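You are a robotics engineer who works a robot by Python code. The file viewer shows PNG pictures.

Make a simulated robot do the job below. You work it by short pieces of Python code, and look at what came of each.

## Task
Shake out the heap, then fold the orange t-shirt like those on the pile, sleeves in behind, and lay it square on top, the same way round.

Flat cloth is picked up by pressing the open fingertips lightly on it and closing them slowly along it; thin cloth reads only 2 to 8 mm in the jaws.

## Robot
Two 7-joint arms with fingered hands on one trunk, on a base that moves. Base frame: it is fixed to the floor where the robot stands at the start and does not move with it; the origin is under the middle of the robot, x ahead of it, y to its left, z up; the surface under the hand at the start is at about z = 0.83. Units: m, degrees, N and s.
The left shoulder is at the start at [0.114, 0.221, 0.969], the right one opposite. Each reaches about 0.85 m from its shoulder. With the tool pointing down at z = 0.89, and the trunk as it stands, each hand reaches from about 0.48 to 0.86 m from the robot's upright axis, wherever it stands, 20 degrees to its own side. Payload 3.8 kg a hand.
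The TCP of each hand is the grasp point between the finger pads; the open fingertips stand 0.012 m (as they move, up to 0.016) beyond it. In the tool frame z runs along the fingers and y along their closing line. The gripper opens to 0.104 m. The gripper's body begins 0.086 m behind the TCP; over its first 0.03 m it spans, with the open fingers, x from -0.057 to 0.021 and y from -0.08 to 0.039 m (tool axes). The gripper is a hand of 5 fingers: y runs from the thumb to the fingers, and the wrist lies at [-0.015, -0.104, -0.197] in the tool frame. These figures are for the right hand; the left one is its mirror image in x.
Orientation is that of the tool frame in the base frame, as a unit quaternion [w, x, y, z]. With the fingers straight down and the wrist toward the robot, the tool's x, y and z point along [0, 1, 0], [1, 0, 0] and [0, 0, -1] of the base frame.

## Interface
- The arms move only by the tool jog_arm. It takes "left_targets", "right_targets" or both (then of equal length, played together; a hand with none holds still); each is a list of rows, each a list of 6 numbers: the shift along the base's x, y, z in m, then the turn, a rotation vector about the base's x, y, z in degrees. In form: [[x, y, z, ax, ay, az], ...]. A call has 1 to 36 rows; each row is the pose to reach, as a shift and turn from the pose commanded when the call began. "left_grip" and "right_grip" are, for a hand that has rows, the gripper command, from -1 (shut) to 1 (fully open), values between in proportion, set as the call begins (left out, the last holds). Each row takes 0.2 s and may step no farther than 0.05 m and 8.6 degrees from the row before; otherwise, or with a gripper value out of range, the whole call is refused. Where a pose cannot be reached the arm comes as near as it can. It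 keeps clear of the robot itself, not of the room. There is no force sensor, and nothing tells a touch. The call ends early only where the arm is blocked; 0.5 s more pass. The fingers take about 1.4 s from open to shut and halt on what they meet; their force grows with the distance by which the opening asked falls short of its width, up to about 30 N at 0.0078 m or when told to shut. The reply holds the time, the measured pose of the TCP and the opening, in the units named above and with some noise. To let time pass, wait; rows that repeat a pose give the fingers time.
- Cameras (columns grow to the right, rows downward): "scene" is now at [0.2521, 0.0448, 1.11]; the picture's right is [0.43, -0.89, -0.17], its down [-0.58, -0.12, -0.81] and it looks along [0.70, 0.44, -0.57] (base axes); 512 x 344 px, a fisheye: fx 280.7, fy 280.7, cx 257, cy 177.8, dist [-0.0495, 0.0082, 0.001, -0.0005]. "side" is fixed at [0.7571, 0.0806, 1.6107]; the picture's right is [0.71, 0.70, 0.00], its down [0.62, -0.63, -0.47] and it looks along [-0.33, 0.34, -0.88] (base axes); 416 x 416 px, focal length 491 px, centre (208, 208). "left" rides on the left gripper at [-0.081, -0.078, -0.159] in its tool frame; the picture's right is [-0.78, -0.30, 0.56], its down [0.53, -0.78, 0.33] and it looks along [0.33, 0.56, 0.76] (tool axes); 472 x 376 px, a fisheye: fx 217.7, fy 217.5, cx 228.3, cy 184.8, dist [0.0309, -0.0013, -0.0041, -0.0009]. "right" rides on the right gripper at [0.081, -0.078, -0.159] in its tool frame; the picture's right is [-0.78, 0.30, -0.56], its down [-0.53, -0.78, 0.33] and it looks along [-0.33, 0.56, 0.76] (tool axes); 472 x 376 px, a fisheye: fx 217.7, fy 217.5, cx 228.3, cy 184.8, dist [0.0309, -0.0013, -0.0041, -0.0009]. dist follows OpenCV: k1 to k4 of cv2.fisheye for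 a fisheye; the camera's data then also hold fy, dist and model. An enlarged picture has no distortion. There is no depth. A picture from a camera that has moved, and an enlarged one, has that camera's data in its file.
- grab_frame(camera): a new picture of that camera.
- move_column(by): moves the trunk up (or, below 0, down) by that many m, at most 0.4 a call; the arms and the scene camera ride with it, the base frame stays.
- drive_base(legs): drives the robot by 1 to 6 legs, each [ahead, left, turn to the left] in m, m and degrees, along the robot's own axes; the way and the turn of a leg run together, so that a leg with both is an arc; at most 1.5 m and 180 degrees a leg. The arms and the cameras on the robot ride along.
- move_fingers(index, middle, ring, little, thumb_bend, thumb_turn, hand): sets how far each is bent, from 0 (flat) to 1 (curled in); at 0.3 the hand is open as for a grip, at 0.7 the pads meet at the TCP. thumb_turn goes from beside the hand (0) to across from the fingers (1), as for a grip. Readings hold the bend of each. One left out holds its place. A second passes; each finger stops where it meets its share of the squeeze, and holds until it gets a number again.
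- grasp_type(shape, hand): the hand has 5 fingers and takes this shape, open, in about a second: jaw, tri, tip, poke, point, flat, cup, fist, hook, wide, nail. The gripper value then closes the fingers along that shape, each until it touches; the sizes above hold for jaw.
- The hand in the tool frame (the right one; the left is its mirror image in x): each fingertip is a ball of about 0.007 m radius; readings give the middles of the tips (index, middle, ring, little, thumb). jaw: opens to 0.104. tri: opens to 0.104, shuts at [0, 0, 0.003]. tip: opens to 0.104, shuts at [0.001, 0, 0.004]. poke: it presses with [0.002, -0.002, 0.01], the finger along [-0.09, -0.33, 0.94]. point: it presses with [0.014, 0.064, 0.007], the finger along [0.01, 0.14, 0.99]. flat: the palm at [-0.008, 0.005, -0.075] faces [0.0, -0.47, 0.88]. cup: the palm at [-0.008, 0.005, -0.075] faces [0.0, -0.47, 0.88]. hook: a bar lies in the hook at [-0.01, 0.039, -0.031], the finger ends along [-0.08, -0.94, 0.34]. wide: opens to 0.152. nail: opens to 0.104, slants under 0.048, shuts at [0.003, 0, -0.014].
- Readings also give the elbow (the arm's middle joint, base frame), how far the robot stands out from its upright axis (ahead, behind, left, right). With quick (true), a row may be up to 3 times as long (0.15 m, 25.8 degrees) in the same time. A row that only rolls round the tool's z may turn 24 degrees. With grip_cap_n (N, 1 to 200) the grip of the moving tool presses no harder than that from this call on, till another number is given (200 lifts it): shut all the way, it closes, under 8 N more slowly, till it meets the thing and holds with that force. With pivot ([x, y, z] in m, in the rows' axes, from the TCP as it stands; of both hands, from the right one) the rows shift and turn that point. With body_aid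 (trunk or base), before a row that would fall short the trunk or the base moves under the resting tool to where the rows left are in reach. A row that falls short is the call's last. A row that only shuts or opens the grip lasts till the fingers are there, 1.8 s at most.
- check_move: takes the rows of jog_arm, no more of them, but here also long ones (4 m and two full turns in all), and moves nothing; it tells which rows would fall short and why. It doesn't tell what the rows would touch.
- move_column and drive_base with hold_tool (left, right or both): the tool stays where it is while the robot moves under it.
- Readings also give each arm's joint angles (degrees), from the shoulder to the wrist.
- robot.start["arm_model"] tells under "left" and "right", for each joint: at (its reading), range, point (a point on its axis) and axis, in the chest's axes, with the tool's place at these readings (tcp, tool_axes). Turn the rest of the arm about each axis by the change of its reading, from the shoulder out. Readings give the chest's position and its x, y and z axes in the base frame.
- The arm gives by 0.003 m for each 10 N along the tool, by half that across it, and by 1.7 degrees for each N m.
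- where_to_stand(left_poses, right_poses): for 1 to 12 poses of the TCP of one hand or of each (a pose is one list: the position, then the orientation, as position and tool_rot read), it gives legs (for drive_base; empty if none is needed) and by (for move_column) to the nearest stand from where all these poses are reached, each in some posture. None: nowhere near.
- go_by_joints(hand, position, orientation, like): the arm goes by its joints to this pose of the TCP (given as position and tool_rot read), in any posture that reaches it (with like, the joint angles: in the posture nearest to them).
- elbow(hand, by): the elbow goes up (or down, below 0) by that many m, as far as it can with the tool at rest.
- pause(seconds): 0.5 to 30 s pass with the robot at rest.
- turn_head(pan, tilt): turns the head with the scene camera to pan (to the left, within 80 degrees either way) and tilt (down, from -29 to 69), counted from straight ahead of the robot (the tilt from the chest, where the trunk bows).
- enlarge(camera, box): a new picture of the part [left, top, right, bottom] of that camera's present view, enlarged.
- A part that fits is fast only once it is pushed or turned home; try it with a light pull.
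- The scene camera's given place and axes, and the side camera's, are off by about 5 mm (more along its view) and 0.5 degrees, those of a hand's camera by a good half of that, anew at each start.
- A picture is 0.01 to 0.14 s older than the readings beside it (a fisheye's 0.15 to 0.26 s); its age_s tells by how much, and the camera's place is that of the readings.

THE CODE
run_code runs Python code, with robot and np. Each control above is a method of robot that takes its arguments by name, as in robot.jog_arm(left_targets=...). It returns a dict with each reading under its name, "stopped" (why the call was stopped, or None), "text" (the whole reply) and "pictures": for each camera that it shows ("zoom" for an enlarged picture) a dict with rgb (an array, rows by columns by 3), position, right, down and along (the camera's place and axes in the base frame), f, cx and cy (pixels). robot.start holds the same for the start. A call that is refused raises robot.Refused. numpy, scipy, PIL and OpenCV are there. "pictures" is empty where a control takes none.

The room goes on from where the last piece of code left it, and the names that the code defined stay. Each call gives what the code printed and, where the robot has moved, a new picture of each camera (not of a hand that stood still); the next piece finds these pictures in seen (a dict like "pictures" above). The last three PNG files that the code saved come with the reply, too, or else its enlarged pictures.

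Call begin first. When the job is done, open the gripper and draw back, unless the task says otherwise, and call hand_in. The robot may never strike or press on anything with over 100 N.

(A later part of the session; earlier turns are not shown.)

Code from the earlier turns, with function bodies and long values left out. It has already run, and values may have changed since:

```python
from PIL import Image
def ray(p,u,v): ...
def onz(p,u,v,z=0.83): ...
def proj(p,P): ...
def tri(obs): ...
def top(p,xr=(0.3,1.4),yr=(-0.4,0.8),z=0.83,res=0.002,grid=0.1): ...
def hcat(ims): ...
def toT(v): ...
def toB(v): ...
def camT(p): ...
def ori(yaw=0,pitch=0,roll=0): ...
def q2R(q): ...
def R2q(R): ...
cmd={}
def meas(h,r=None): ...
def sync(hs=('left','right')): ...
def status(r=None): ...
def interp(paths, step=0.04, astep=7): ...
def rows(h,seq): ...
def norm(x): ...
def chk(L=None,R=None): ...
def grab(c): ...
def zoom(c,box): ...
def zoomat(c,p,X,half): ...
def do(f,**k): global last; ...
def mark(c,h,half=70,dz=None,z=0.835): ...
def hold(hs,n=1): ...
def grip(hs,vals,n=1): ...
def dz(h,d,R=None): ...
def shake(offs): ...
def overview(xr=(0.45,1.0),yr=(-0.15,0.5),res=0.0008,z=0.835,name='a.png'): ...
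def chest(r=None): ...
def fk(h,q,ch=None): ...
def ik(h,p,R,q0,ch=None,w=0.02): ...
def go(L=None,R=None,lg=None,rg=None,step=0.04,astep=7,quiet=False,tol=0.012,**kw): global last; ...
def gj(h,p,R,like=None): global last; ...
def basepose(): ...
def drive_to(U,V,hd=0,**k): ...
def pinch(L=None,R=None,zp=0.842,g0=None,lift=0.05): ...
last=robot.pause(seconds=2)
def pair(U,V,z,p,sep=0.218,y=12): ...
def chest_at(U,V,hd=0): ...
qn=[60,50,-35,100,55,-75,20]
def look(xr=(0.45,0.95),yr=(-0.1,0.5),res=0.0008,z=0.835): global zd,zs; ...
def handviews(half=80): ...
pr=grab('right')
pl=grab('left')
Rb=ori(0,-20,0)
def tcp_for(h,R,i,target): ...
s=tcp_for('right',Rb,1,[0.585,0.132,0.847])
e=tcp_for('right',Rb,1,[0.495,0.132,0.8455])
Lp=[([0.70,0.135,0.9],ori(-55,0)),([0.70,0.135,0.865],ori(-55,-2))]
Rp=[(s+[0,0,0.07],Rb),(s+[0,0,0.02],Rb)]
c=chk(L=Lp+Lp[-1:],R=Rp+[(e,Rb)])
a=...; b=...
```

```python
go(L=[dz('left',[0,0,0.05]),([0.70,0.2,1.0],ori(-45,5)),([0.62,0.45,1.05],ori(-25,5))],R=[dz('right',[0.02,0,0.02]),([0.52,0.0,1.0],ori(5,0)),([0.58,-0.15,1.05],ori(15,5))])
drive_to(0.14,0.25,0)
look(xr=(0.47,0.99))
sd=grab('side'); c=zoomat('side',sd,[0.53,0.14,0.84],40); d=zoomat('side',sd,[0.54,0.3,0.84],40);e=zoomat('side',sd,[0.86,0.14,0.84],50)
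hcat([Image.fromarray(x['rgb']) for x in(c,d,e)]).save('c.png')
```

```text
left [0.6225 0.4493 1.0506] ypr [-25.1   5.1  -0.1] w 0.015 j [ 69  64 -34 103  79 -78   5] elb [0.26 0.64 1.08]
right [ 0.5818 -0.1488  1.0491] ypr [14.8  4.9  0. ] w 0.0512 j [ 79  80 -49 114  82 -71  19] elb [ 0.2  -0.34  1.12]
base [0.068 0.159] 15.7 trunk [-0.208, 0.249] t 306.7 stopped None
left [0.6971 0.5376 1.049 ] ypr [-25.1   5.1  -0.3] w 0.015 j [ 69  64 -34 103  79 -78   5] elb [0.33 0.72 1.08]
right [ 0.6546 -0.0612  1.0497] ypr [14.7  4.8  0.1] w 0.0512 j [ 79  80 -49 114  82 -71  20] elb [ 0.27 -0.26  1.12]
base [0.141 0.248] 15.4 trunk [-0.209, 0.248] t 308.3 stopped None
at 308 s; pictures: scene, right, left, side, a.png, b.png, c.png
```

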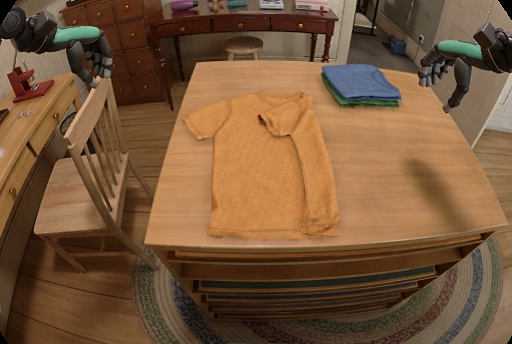

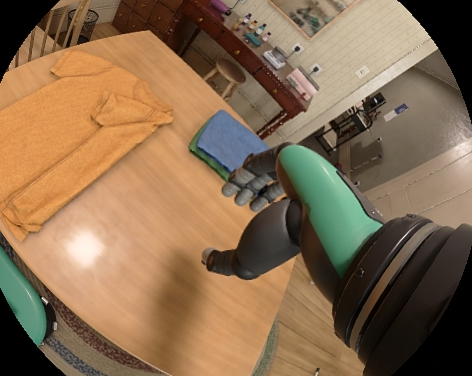

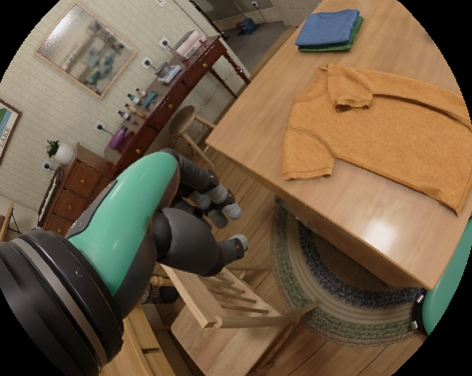

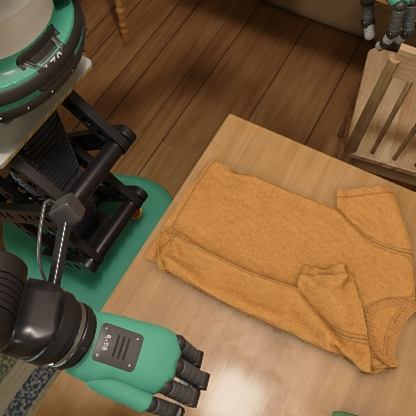

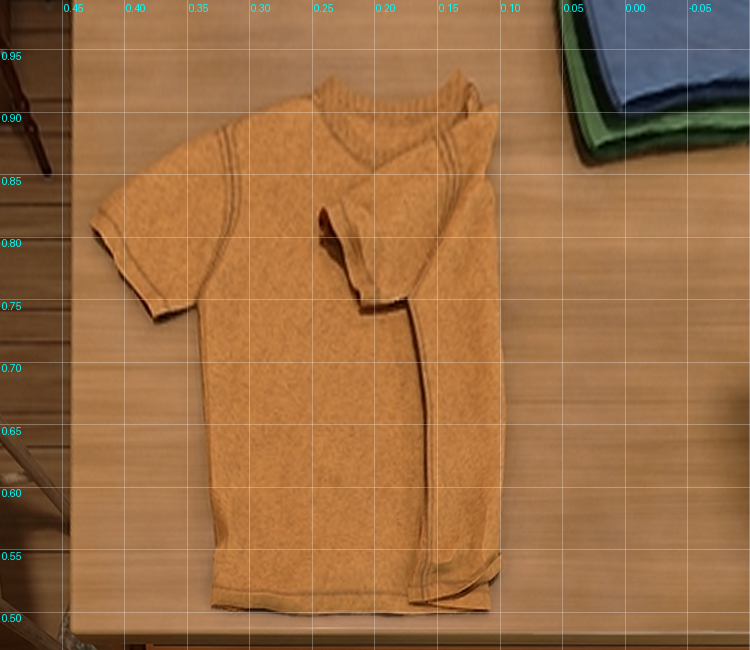

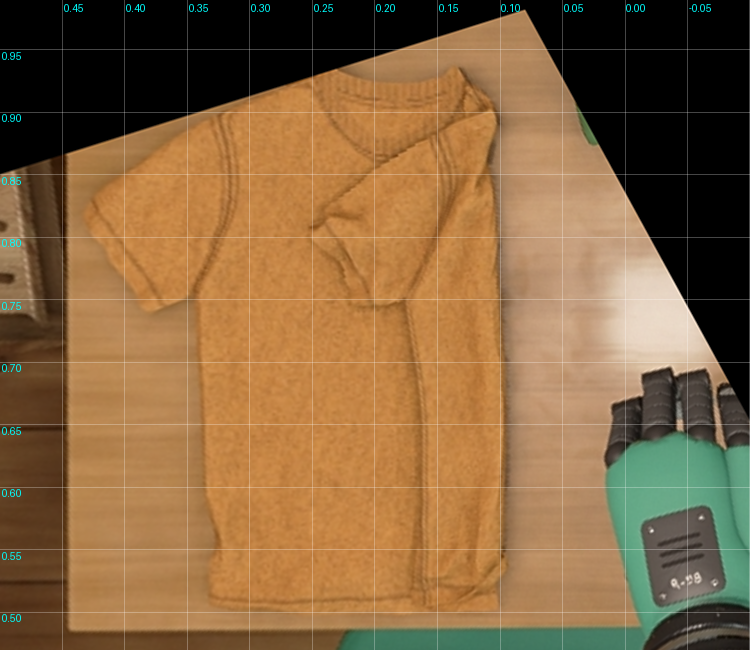

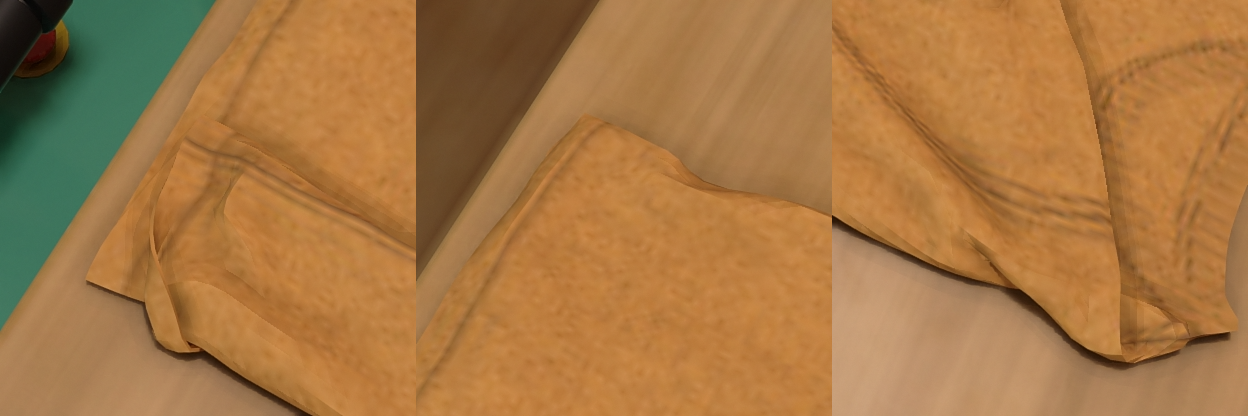

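```python
for bU,bV,hd in[(0.16,0.34,12),(0.16,0.36,15)]:
  ch=chest_at(bU,bV,hd)
  for h,pts in[('left',[([0.53,0.32,0.845],ori(-87)),([0.53,0.23,0.86],ori(-87,-25))]),('right',[([0.805,0.40,0.845],ori(85)),([0.805,0.17,0.865],ori(88,25))])]:
    o=[]
    for p,R in pts:
        q,e,a=ik(h,np.array(p),R,qn,ch); o.append((round(float(e),3),np.round(q).astype(int).tolist()))
    print(bU,bV,hd,h,o)
go(L=([0.62,0.38,1.05],ori(-35,5)),R=([0.66,0.05,1.05],ori(25,5)),quiet=True)
drive_to(0.165,0.34,12)
Rp=[([0.78,0.3,1.0],ori(55,5)),([0.802,0.402,0.89],ori(85,-2))]; Lp=[([0.56,0.40,1.0],ori(-55,5)),([0.528,0.326,0.89],ori(-87,-2))]
c=chk(L=Lp,R=Rp)
go(L=Lp,R=Rp,lg=-0.25,rg=-0.2)
hcat([mark('left','left',50),mark('right','right',55)]).save('a.png')
```

```text
0.16 0.34 12 left [(0.0, [72, 25, -78, 109, 80, -63, -21]), (0.0, [93, -8, -92, 84, 85, -76, -7])]
0.16 0.34 12 right [(0.0, [77, 22, -61, 54, 89, -69, -51]), (0.0, [59, 42, -29, 50, 110, -87, -85])]
0.16 0.36 15 left [(0.0, [74, 18, -80, 105, 80, -63, -21]), (0.0, [92, -16, -91, 77, 85, -77, -10])]
0.16 0.36 15 right [(0.0, [74, 30, -59, 62, 90, -69, -49]), (0.0, [55, 48, -25, 52, 112, -88, -86])]
left [0.5933 0.5771 1.0507] ypr [-22.4   4.9   0.1] w 0.015 j [ 72  54 -39 123  74 -84  23] elb [0.29 0.83 1.07]
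right [0.7076 0.264  1.0476] ypr [37.4  4.9 -0.3] w 0.0512 j [ 81  63 -50 116  76 -76  23] elb [ 0.45 -0.07  1.1 ]
base [0.157 0.344] 27.7 trunk [-0.209, 0.248] t 312.0 stopped None
every row is in reach
left fingertips at the last pose, as now bent (base frame): [[0.42, 0.44, 0.887], [0.436, 0.445, 0.887], [0.452, 0.451, 0.891], [0.467, 0.453, 0.903], [0.417, 0.468, 0.889]]
right fingertips at the last pose, as now bent (base frame): [[0.651, 0.632, 0.886], [0.668, 0.636, 0.886], [0.683, 0.64, 0.89], [0.698, 0.644, 0.902], [0.669, 0.568, 0.889]]
left [0.5293 0.324  0.8925] ypr [-86.9  -2.1  -0.2] w 0.0389 j [ 68  20 -65 110  77 -78 -20] elb [0.39 0.69 0.99]
right [0.8014 0.3995 0.8885] ypr [84.9 -1.6  0.3] w 0.0412 j [ 80  22 -58  56  87 -74 -47] elb [0.54 0.11 1.05]
base [0.157 0.344] 27.7 trunk [-0.209, 0.248] t 315.2 stopped None
at 315 s; pictures: scene, right, left, side, a.png
```

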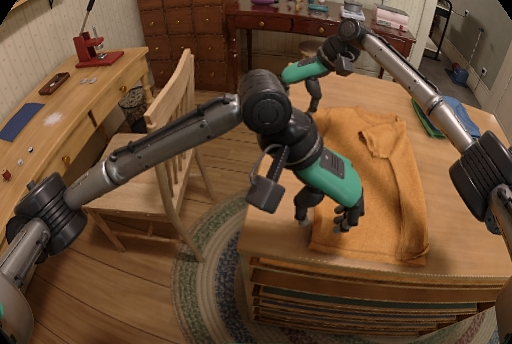

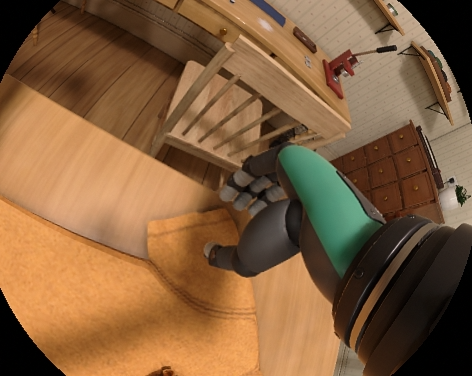

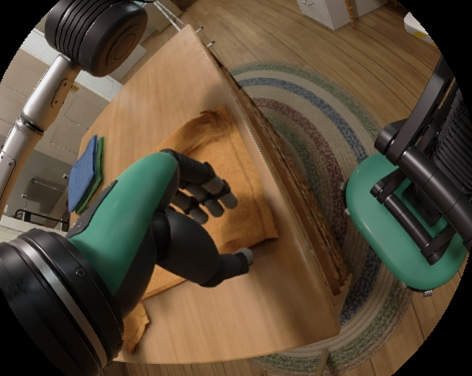

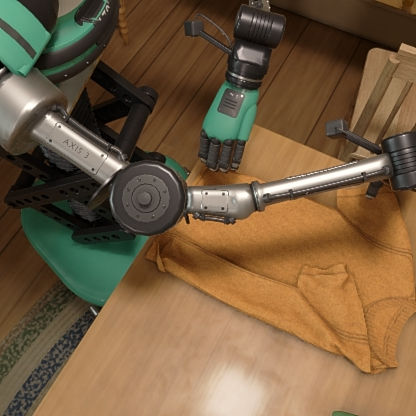

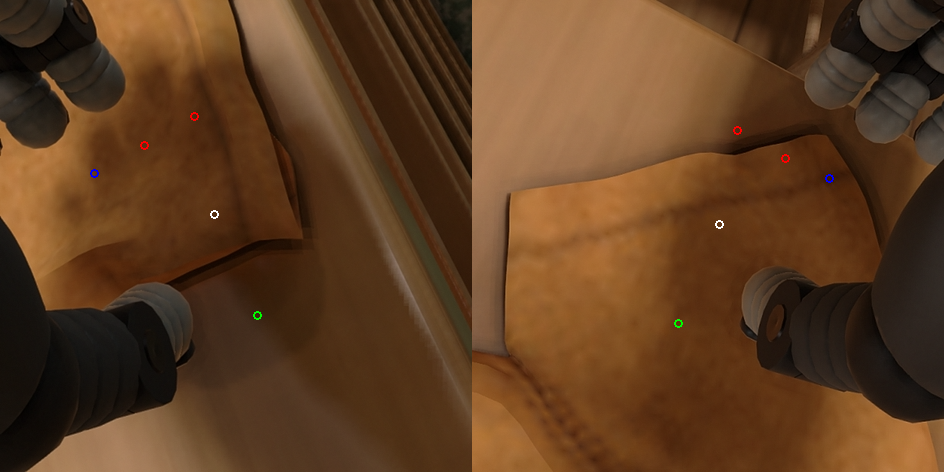

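```python
def close_shift(sh,vals=(-0.45,-0.65,-0.85,-1)):
    # sh: {hand: total shift vector}
    for g in vals:
        go(**{('L' if h=='left' else 'R'):dz(h,np.array(v)/len(vals)) for h,v in sh.items()},**{('lg' if h=='left' else 'rg'):g for h in sh},quiet=True)
    grip(list(sh),[-1]); print({h:last[h+'_bend'] for h in sh})
go(L=([0.526,0.329,0.865],ori(-87,-2)),R=([0.795,0.407,0.865],ori(87,-2)),quiet=True)
go(L=([0.526,0.329,0.8415],ori(-87,-2)),R=([0.795,0.407,0.8415],ori(87,-2)),step=0.005)
close_shift({'left':[0,-0.012,0],'right':[0,-0.012,0]})
go(L=dz('left',[0,-0.003,0.02]),R=dz('right',[0,-0.008,0.035]),step=0.008)
handviews()
```

```text
left [0.5259 0.3263 0.8445] ypr [-87.1  -2.1  -0.1] w 0.0393 j [ 64  22 -69 109  74 -73 -23] elb [0.37 0.7  0.98]
right [0.7939 0.4054 0.8433] ypr [86.8 -1.7  0.2] w 0.0412 j [ 77  21 -61  54  88 -70 -51] elb [0.53 0.12 1.03]
base [0.157 0.344] 27.7 trunk [-0.209, 0.248] t 318.0 stopped None
{'left': 0.0038, 'right': 0.0004}
{'left': [0.67, 0.7, 0.71, 0.71, 0.71, 1.0], 'right': [0.7, 0.69, 0.71, 0.71, 0.75, 1.0]}
left [0.5262 0.3126 0.8628] ypr [-87.1  -2.   -0.2] w 0.0039 j [ 66  19 -68 108  74 -74 -20] elb [0.38 0.69 0.98]
right [0.7932 0.3837 0.8766] ypr [86.8 -1.7  0.2] w 0.0004 j [ 79  24 -59  58  89 -74 -50] elb [0.53 0.1  1.05]
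base [0.157 0.344] 27.7 trunk [-0.209, 0.248] t 323.2 stopped None
at 324 s; pictures: scene, right, left, side, a.png
```

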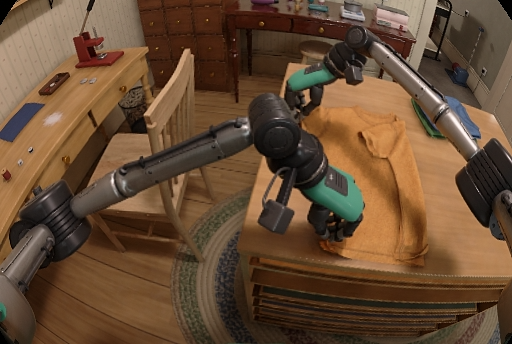

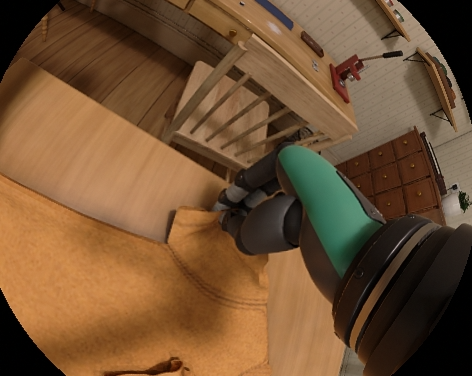

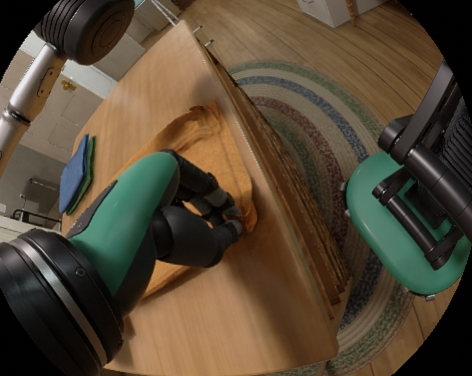

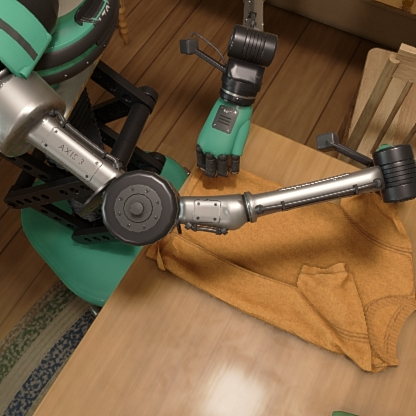

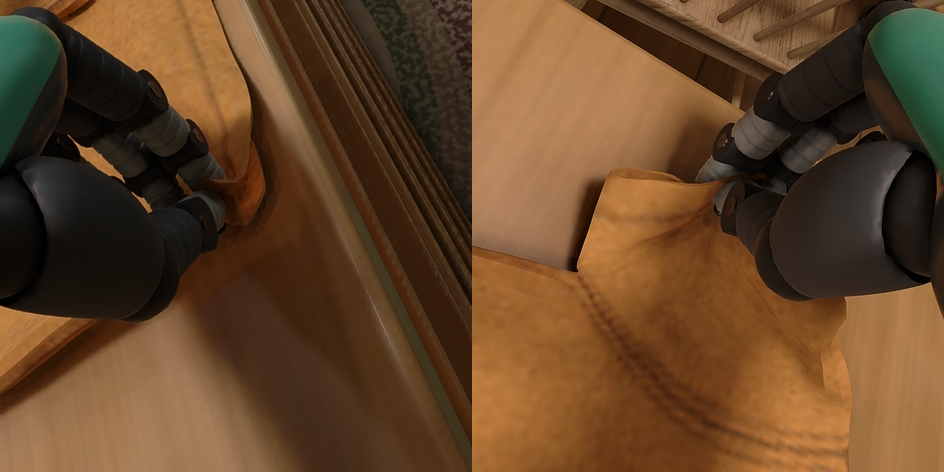

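```python
Rp=[([0.797,0.35,0.915],ori(87,0)),([0.80,0.29,0.938],ori(87,8)),([0.80,0.22,0.918],ori(88,18)),([0.80,0.180,0.882],ori(88,25))]
Lp=[([0.526,0.303,0.876],ori(-87,-4)),([0.526,0.282,0.882],ori(-87,-10)),([0.526,0.258,0.877],ori(-87,-18)),([0.526,0.245,0.865],ori(-87,-25))]
c=chk(L=Lp,R=Rp)
go(L=Lp,R=Rp,step=0.01,astep=3)
look(xr=(0.47,0.99))
ims=[]
for h in('left','right'):
    p=grab(h); ims.append(top(p,(0.47,0.97),(0.0,0.4),0.838,0.0008,0.05))
hcat(ims).save('c.png')
```

```text
every row is in reach
left fingertips at the last pose, as now bent (base frame): [[0.439, 0.366, 0.858], [0.453, 0.375, 0.861], [0.468, 0.381, 0.863], [0.485, 0.38, 0.875], [0.44, 0.377, 0.867]]
right fingertips at the last pose, as now bent (base frame): [[0.712, 0.394, 0.883], [0.73, 0.398, 0.883], [0.747, 0.395, 0.884], [0.762, 0.395, 0.896], [0.72, 0.39, 0.887]]
left [0.5271 0.2447 0.8665] ypr [-87.2 -25.1  -0.1] w 0.0039 j [ 86  -6 -85  86  78 -84  -8] elb [0.45 0.57 1.07]
right [0.7986 0.1776 0.8838] ypr [87.6 25.2  0.4] w 0.0003 j [ 62  46 -38  54 119 -83 -83] elb [ 0.48 -0.02  1.02]
base [0.157 0.344] 27.7 trunk [-0.209, 0.248] t 333.4 stopped None
at 334 s; pictures: scene, right, left, side, a.png, b.png, c.png
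```

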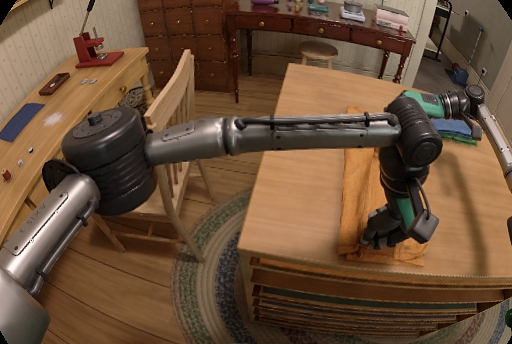

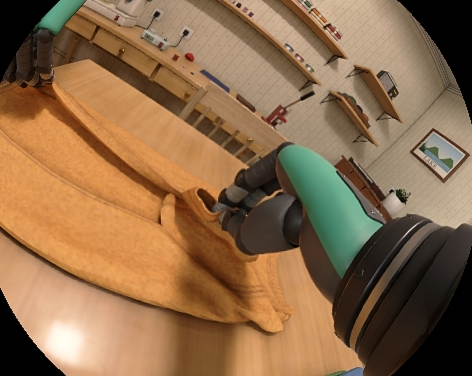

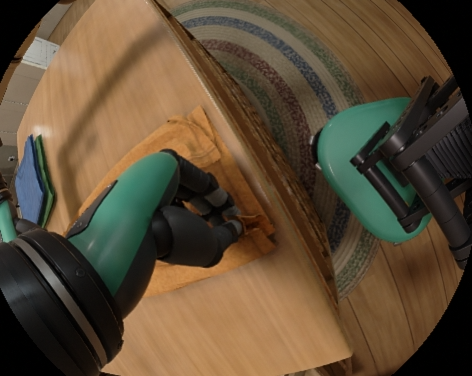

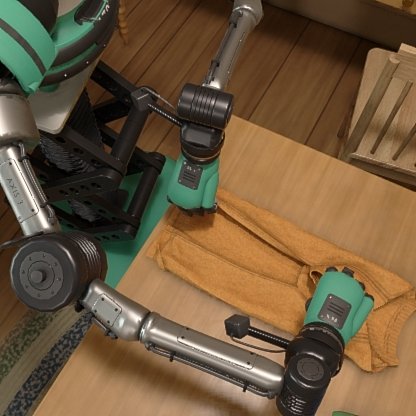

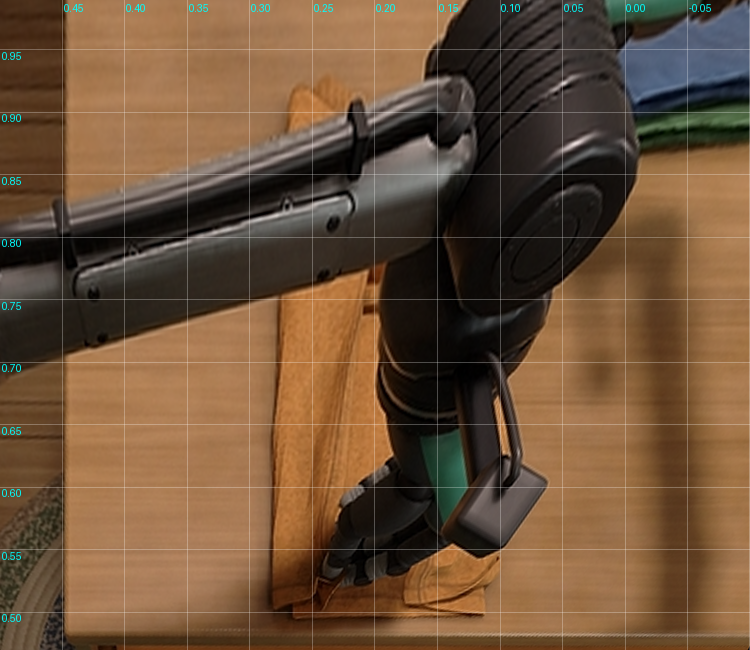

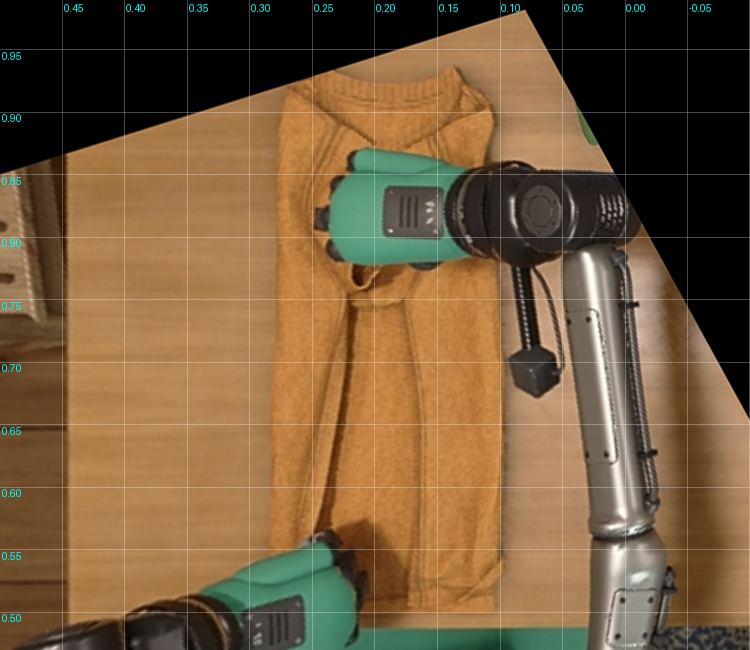

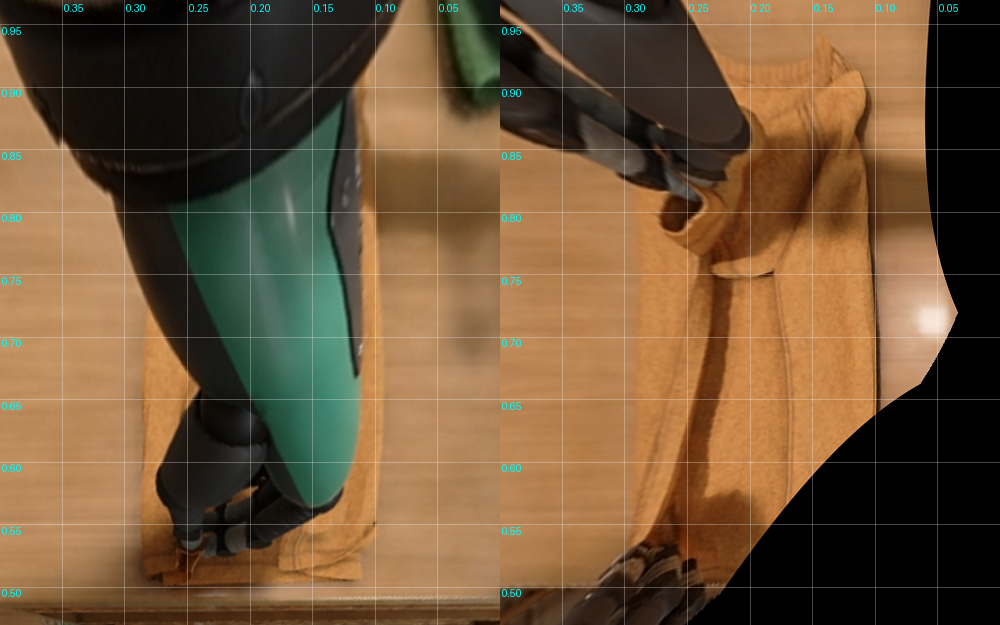

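```python
go(R=([0.80,0.167,0.863],ori(88,25)),L=([0.526,0.232,0.855],ori(-87,-25)),step=0.006,quiet=True)
grip(['left','right'],[-0.75,-0.5],2)
go(L=[dz('left',[0,-0.012,0.005]),dz('left',[0,-0.022,0.04])],R=[dz('right',[0,-0.012,0.006]),dz('right',[0,-0.03,0.04])],step=0.008,quiet=True)
go(R=[([0.76,0.12,1.0],ori(60,15)),([0.70,0.03,1.06],ori(30,10))],L=[([0.53,0.3,0.98],ori(-65,-5)),([0.58,0.55,1.05],ori(-25,10))])
look(xr=(0.47,0.99))
```

```text
{'left': 0.0242, 'right': 0.0244}
left [0.5806 0.5482 1.0513] ypr [-25.3   9.8  -0.2] w 0.0243 j [ 95  66 -66 129  80 -64  29] elb [0.25 0.85 1.13]
right [0.6992 0.0275 1.0589] ypr [29.9 10.3 -0. ] w 0.0245 j [ 54 111 -37 112 117 -47 -13] elb [ 0.27 -0.14  1.21]
base [0.157 0.344] 27.7 trunk [-0.209, 0.248] t 342.3 stopped None
at 342 s; pictures: scene, right, left, side, a.png, b.png
```

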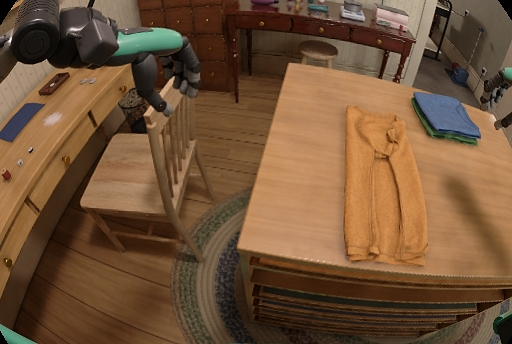

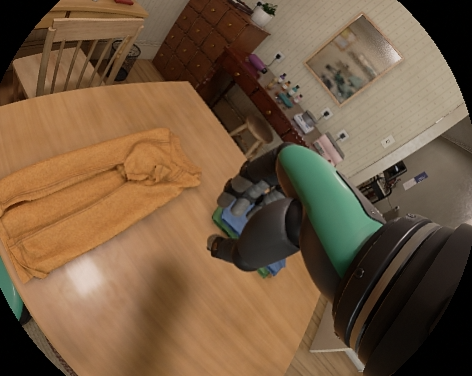

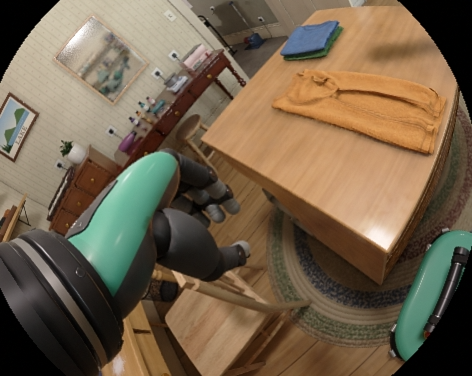

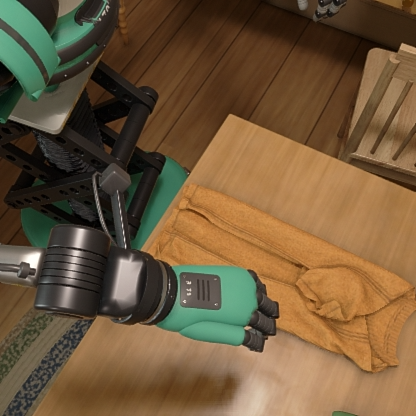

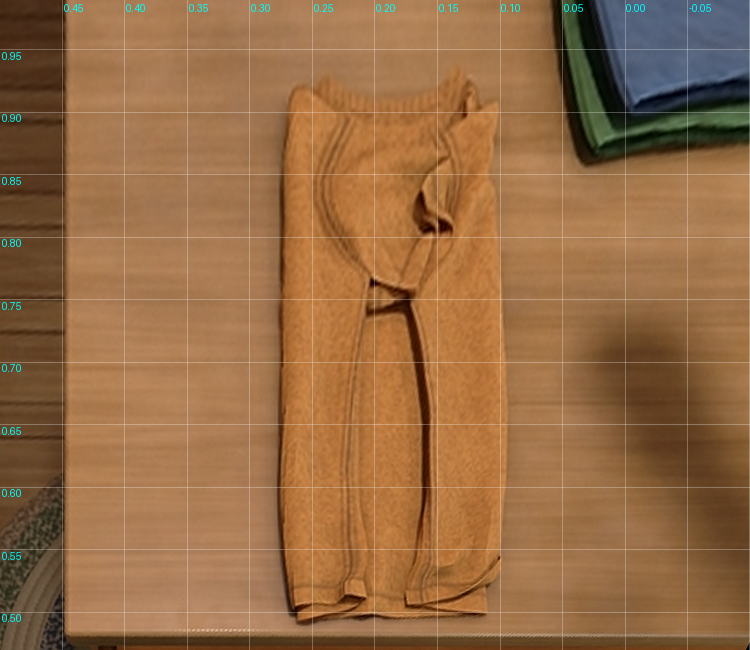

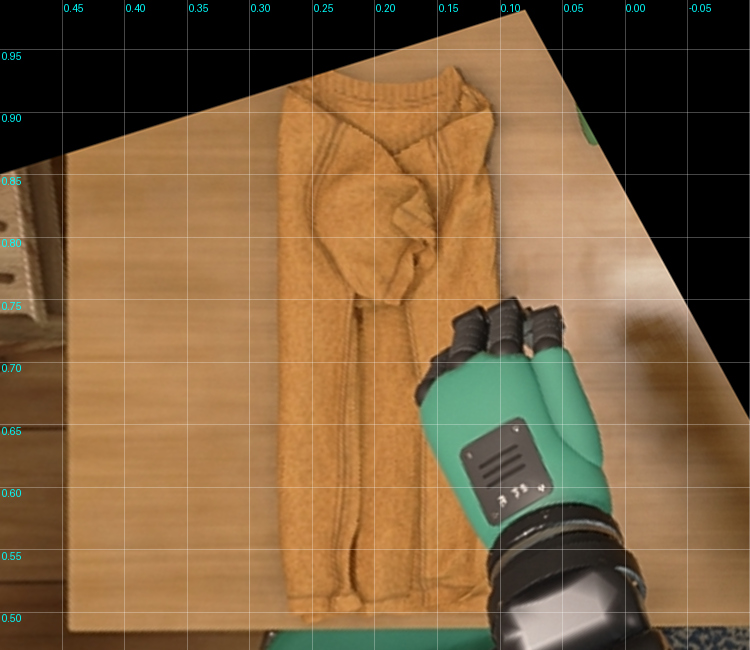

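```python
gj('right',[0.70,0.12,1.06],ori(30,10),[70,50,-35,110,65,-80,20])
gj('left',[0.58,0.55,1.05],ori(-25,10),[60,50,-25,120,65,-85,20])
drive_to(0.17,0.2,0)
go(R=([0.84,0.06,0.94],ori(25,0)),L=([0.80,0.36,0.92],ori(-25,0)))
pr=grab('right'); a=zoomat('right',pr,[0.81,0.18,0.85],60)
pl=grab('left'); b=zoomat('left',pl,[0.81,0.18,0.85],60)
ps=grab('scene'); c=zoomat('scene',ps,[0.81,0.18,0.85],40)
hcat([Image.fromarray(x['rgb']) for x in(a,b,c)]).save('a.png')
hcat([top(x,(0.72,0.95),(0.08,0.30),0.85,0.0005,0.02) for x in (a,b,c)]).save('c.png')
```

```text
left [0.5807 0.5481 1.0517] ypr [-25.3  10.1   0. ] w 0.0243 j [ 95  66 -66 129  79 -64  29] elb [0.25 0.85 1.13]
right [0.7006 0.1203 1.0604] ypr [30.   9.8 -0.1] w 0.0245 j [ 61  94 -34 120  92 -58  12] elb [ 0.33 -0.15  1.15]
base [0.157 0.344] 27.7 trunk [-0.209, 0.248] t 343.5 stopped None
left [0.5809 0.5504 1.0495] ypr [-25.3  10.1   0. ] w 0.0243 j [ 74  60 -44 129  74 -74  26] elb [0.27 0.84 1.08]
right [0.7004 0.1204 1.0603] ypr [30.1  9.9  0.1] w 0.0245 j [ 61  94 -34 120  92 -58  12] elb [ 0.33 -0.15  1.15]
base [0.157 0.344] 27.7 trunk [-0.209, 0.248] t 344.8 stopped None
left [0.6109 0.3161 1.0506] ypr [-37.4  10.1   0.1] w 0.0243 j [ 74  60 -44 130  74 -74  26] elb [0.36 0.67 1.08]
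right [ 0.6391 -0.1287  1.0603] ypr [18.1  9.8 -0.1] w 0.0245 j [ 61  94 -34 120  92 -58  12] elb [ 0.22 -0.31  1.15]
base [0.154 0.204] 15.7 trunk [-0.209, 0.248] t 346.7 stopped None
left [0.8022 0.3618 0.9188] ypr [-24.9  -0.    0. ] w 0.0243 j [ 76  38 -57  82  61 -68  12] elb [0.44 0.59 1.05]
right [0.8402 0.0592 0.9361] ypr [24.8  0.  -0.1] w 0.0245 j [ 78  29 -53  70  59 -70   6] elb [ 0.46 -0.14  1.05]
base [0.154 0.204] 15.7 trunk [-0.209, 0.248] t 349.5 stopped None
at 349 s; pictures: scene, right, left, side, a.png, c.png
```

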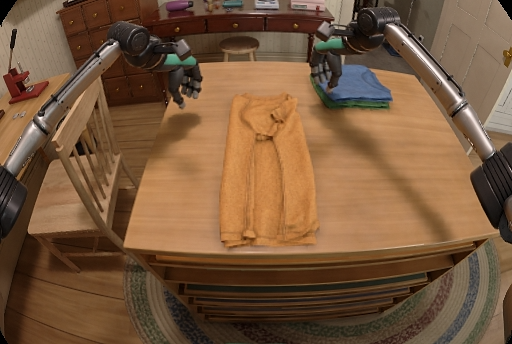

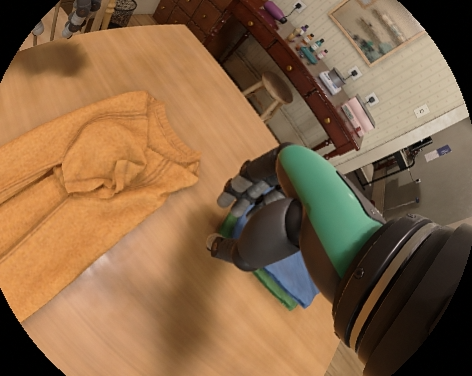

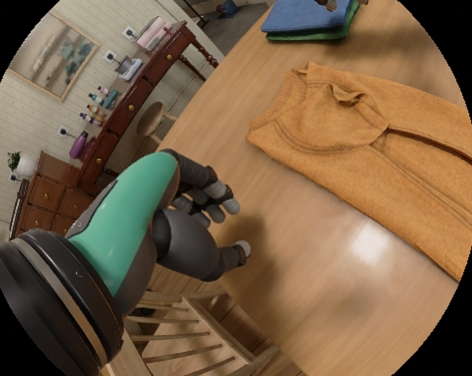

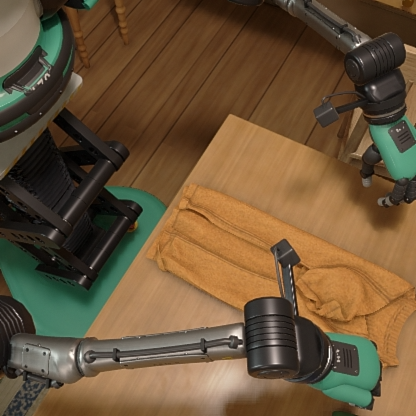

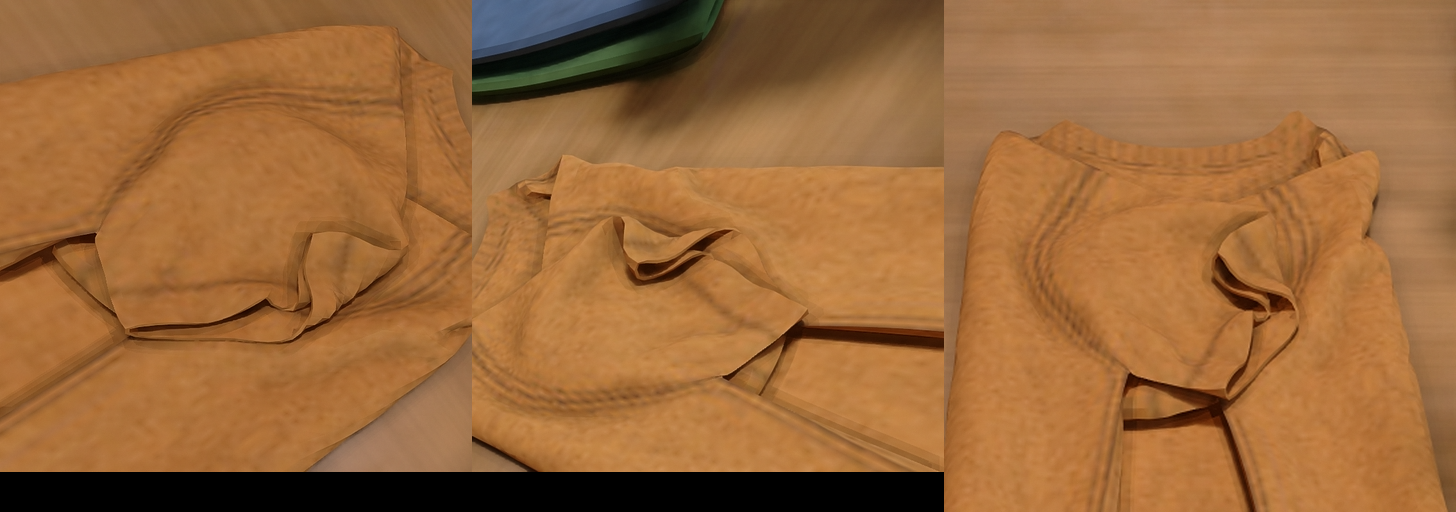

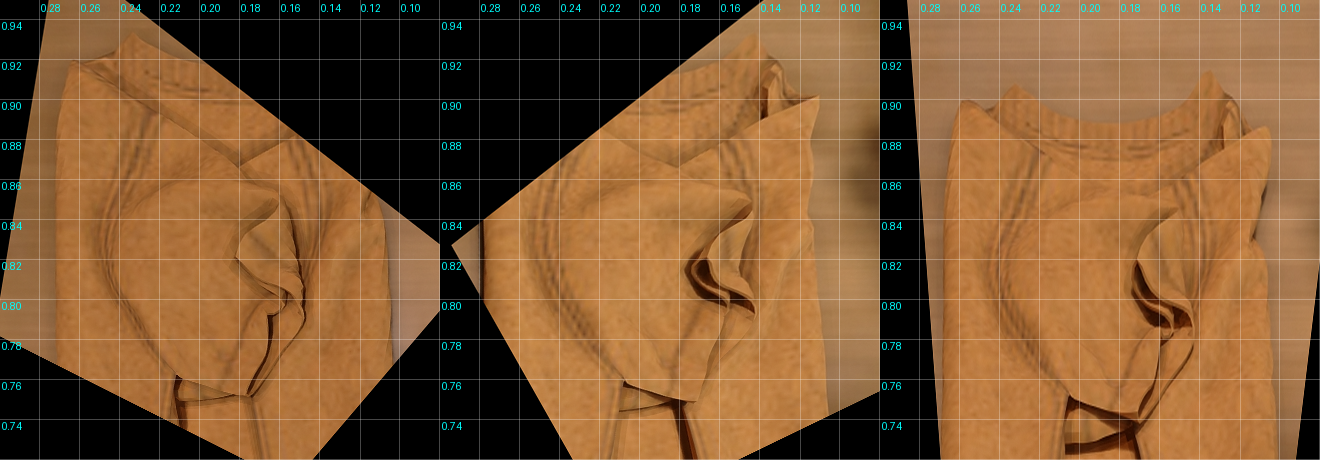

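```python
go(L=([0.70,0.45,1.03],ori(-25,5)),R=([0.78,0.10,1.0],ori(45,0)),rg=-0.2,quiet=True)
drive_to(0.17,0.22,12)
Rb=ori(75,-12,0)
s=tcp_for('right',Rb,1,[0.826,0.212,0.8535]); e=tcp_for('right',Rb,1,[0.822,0.122,0.850]); print(s,e)
Rp=[(s+[0,0,0.07],Rb),(s+[0,0,0.02],Rb),(s,Rb),(e,Rb)]
c=chk(R=Rp)
if 'every row' in c['text']:
    go(R=Rp[:2],quiet=True); go(R=Rp[2:],step=0.008)
    go(R=[dz('right',[0,0,0.05]),([0.80,0.02,0.96],ori(35,0))],quiet=True)
    pr=grab('right'); a=zoomat('right',pr,[0.81,0.18,0.85],60)
    ps=grab('scene'); c=zoomat('scene',ps,[0.81,0.18,0.85],40)
    hcat([Image.fromarray(x['rgb']) for x in(a,c)]).save('a.png')
```

```text
left [0.651  0.5769 1.0311] ypr [-12.8   5.1  -0. ] w 0.0243 j [ 72  64 -43 109  76 -74  13] elb [0.25 0.73 1.08]
right [0.8032 0.2492 0.9997] ypr [56.8  0.1  0. ] w 0.0403 j [ 80  31 -49  80  71 -79  -7] elb [ 0.55 -0.06  1.06]
base [0.167 0.223] 28.0 trunk [-0.208, 0.248] t 352.5 stopped None
[0.80881191 0.18880844 0.86329649] [0.80481191 0.09880844 0.85979649]
every row is in reach
right fingertips at the last pose, as now bent (base frame): [[0.74, 0.34, 0.85], [0.757, 0.341, 0.849], [0.774, 0.342, 0.853], [0.788, 0.347, 0.865], [0.747, 0.285, 0.862]]
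left [0.6514 0.5773 1.0308] ypr [-12.8   5.1  -0. ] w 0.0243 j [ 72  64 -43 109  76 -74  13] elb [0.26 0.73 1.08]
right [0.8043 0.0996 0.8604] ypr [ 74.9 -12.2  -0.1] w 0.0402 j [ 69  42 -50  72  80 -82 -43] elb [ 0.51 -0.11  1.03]
base [0.167 0.223] 28.0 trunk [-0.208, 0.248] t 358.2 stopped None
at 360 s; pictures: scene, right, left, side, a.png
```

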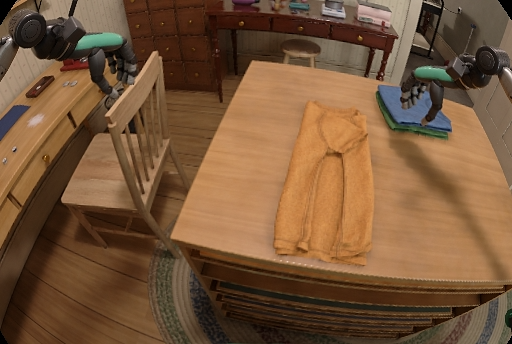

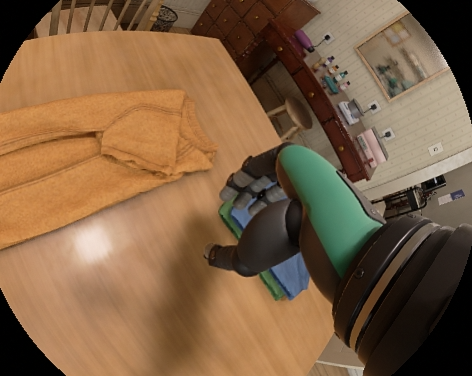

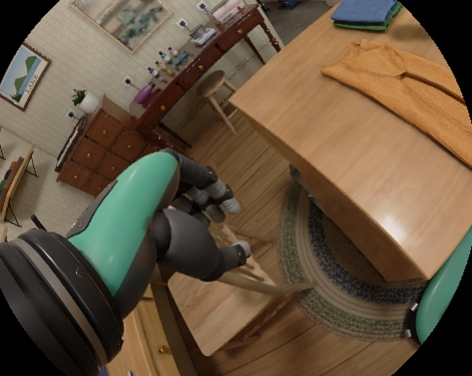

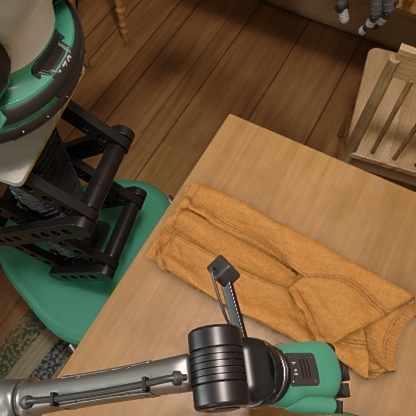

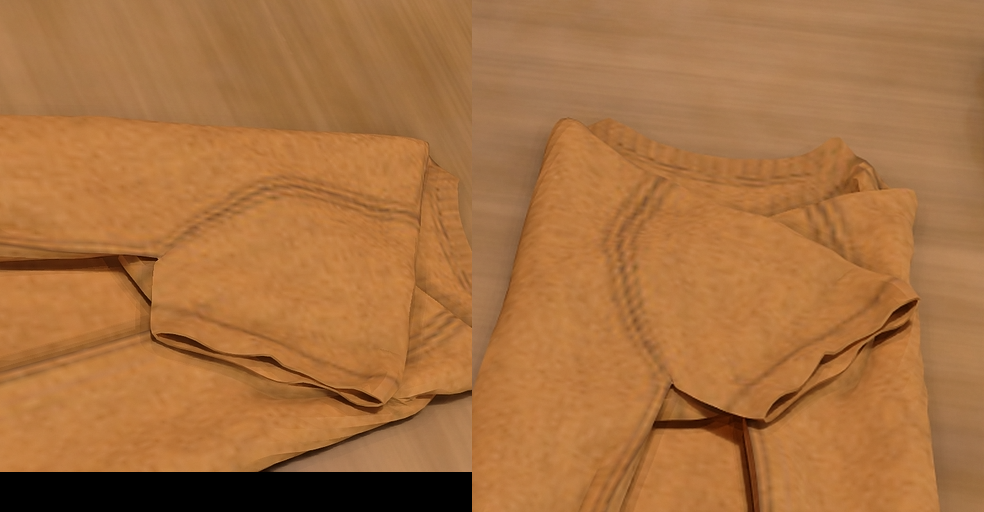

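```python
go(R=([0.66,-0.02,1.05],ori(25,5)),L=([0.62,0.52,1.05],ori(-15,5)),quiet=True)
drive_to(0.08,0.185,0)
look(xr=(0.47,0.99),yr=(-0.05,0.4))
sd=grab('side'); c=zoomat('side',sd,[0.52,0.19,0.84],55)
ps=grab('scene'); d=zoomat('scene',ps,[0.52,0.19,0.84],55)
hcat([Image.fromarray(x['rgb']) for x in(c,d)]).save('c.png')
```

```text
left [0.5847 0.3921 1.0481] ypr [-27.1   5.   -0.1] w 0.0243 j [ 74  64 -42 119  76 -78  22] elb [0.27 0.67 1.09]
right [ 0.51   -0.1441  1.048 ] ypr [12.9  4.8 -0.1] w 0.0402 j [ 60 108 -36 129  97 -56  18] elb [ 0.09 -0.31  1.19]
base [0.08  0.196] 15.5 trunk [-0.208, 0.248] t 364.2 stopped None
at 364 s; pictures: scene, right, left, side, a.png, b.png, c.png
```

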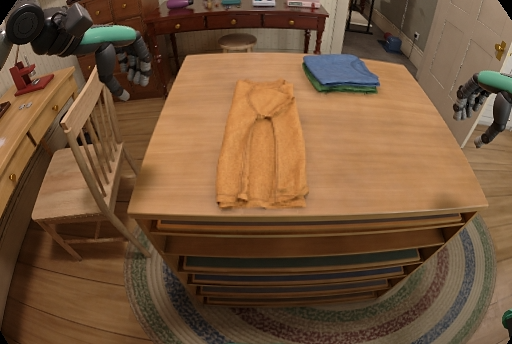

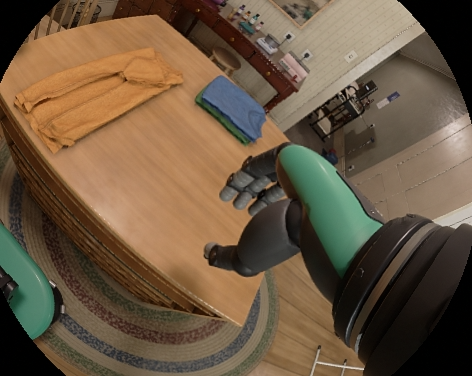

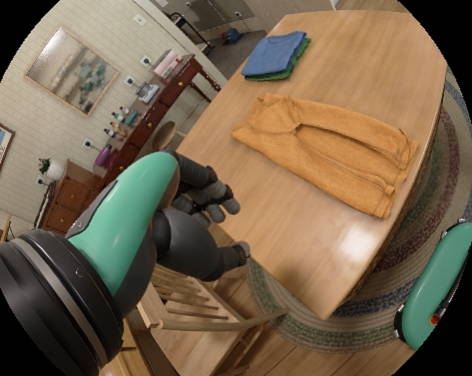

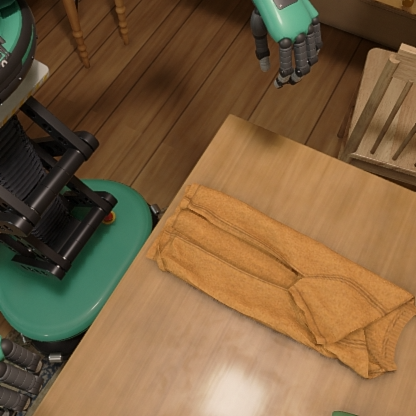

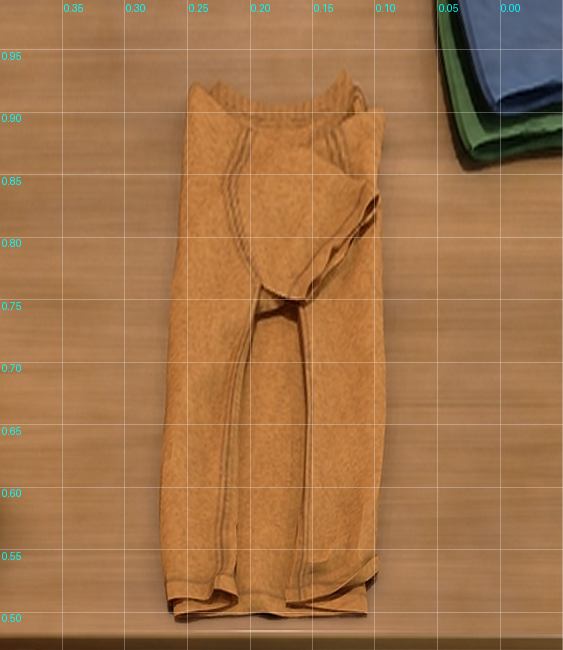

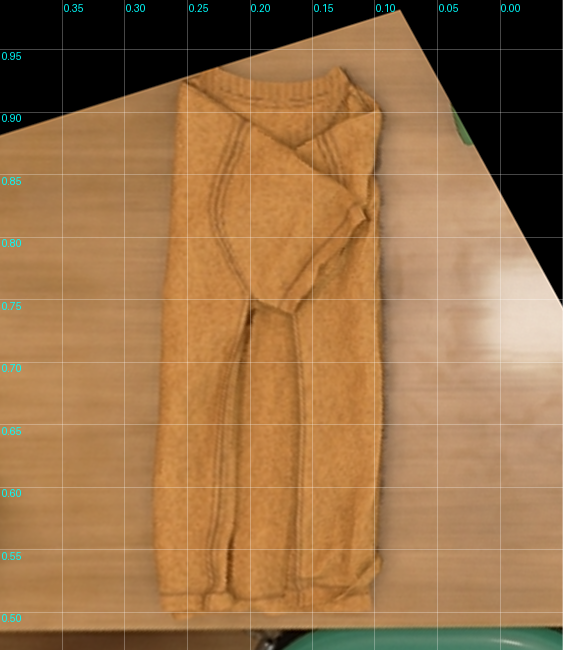

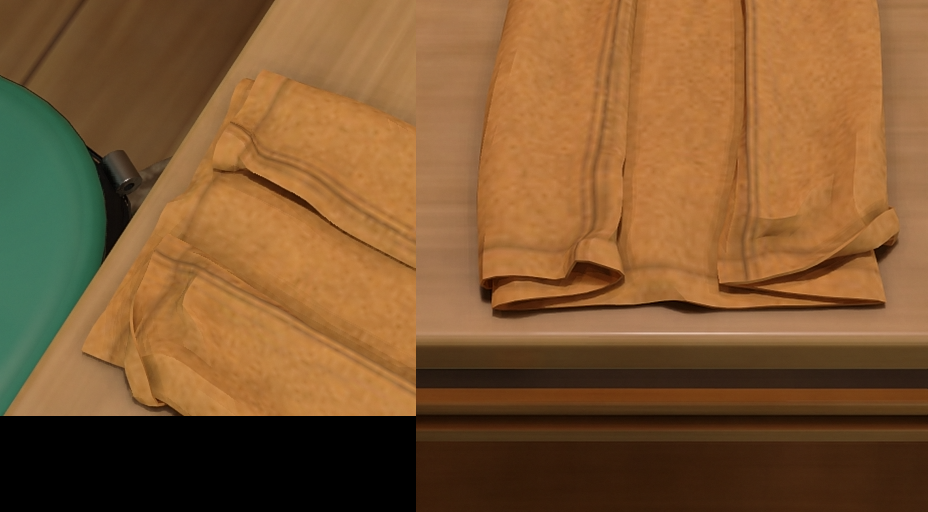

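```python
gj('right',[0.58,-0.02,1.05],ori(20,5),[70,50,-35,110,65,-80,20])
drive_to(0.2,0.18,0)
go(L=([0.80,0.28,0.98],ori(-35,0)),R=([0.80,0.08,0.98],ori(35,0)),lg=-0.85,rg=-0.85,quiet=True)
go(L=([0.862,0.226,0.872],ori(-40,-2)),R=([0.888,0.118,0.872],ori(40,-2)))
hcat([mark('left','left',50,z=0.842),mark('right','right',50,z=0.84)]).save('c.png')
go(L=([0.862,0.226,0.8495],ori(-40,-2)),R=([0.888,0.118,0.845],ori(40,-2)),step=0.005)
go(L=dz('left',[0.0,0.024,-0.001]),step=0.004)
look(xr=(0.47,0.99),yr=(-0.05,0.4))
```

```text
left [0.5831 0.392  1.0497] ypr [-27.1   5.    0.1] w 0.0243 j [ 74  64 -42 119  76 -78  22] elb [0.27 0.67 1.09]
right [ 0.5813 -0.0211  1.0495] ypr [20.1  5.   0.3] w 0.0402 j [ 73  66 -41 121  73 -80  28] elb [ 0.27 -0.28  1.09]
base [0.08  0.196] 15.5 trunk [-0.208, 0.248] t 366.2 stopped None
left [0.7035 0.3799 1.0499] ypr [-26.9   5.    0.1] w 0.0243 j [ 74  64 -42 119  76 -78  22] elb [0.4  0.65 1.09]
right [ 0.7012 -0.032   1.0497] ypr [20.1  5.2  0.2] w 0.0402 j [ 73  66 -41 121  73 -80  28] elb [ 0.39 -0.3   1.09]
base [0.199 0.177] 15.6 trunk [-0.208, 0.248] t 368.5 stopped None
left [0.8622 0.2233 0.8719] ypr [-39.9  -2.1   0.1] w 0.005 j [ 77  19 -61  64  63 -64  -3] elb [0.52 0.47 1.04]
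right [0.8876 0.1161 0.8745] ypr [39.9 -2.3  0.1] w 0.0064 j [ 78  17 -57  55  64 -64 -10] elb [ 0.53 -0.1   1.04]
base [0.199 0.177] 15.6 trunk [-0.208, 0.248] t 371.8 stopped None
left [0.8631 0.2249 0.8488] ypr [-39.8  -1.9   0.2] w 0.005 j [ 75  19 -61  64  62 -62  -4] elb [0.52 0.47 1.02]
right [0.8873 0.1177 0.8472] ypr [39.9 -2.2  0. ] w 0.0063 j [ 76  16 -58  54  64 -62 -12] elb [ 0.52 -0.1   1.03]
base [0.199 0.177] 15.6 trunk [-0.208, 0.248] t 373.4 stopped None
left [0.8626 0.2481 0.8487] ypr [-39.8  -1.8   0.1] w 0.005 j [ 74  22 -60  65  64 -62  -6] elb [0.51 0.48 1.02]
right [0.888  0.1168 0.8455] ypr [39.9 -2.2  0. ] w 0.0081 j [ 76  16 -58  54  64 -62 -12] elb [ 0.52 -0.1   1.03]
base [0.199 0.177] 15.6 trunk [-0.208, 0.248] t 375.3 stopped None
at 375 s; pictures: scene, right, left, side, c.png, a.png, b.png
```

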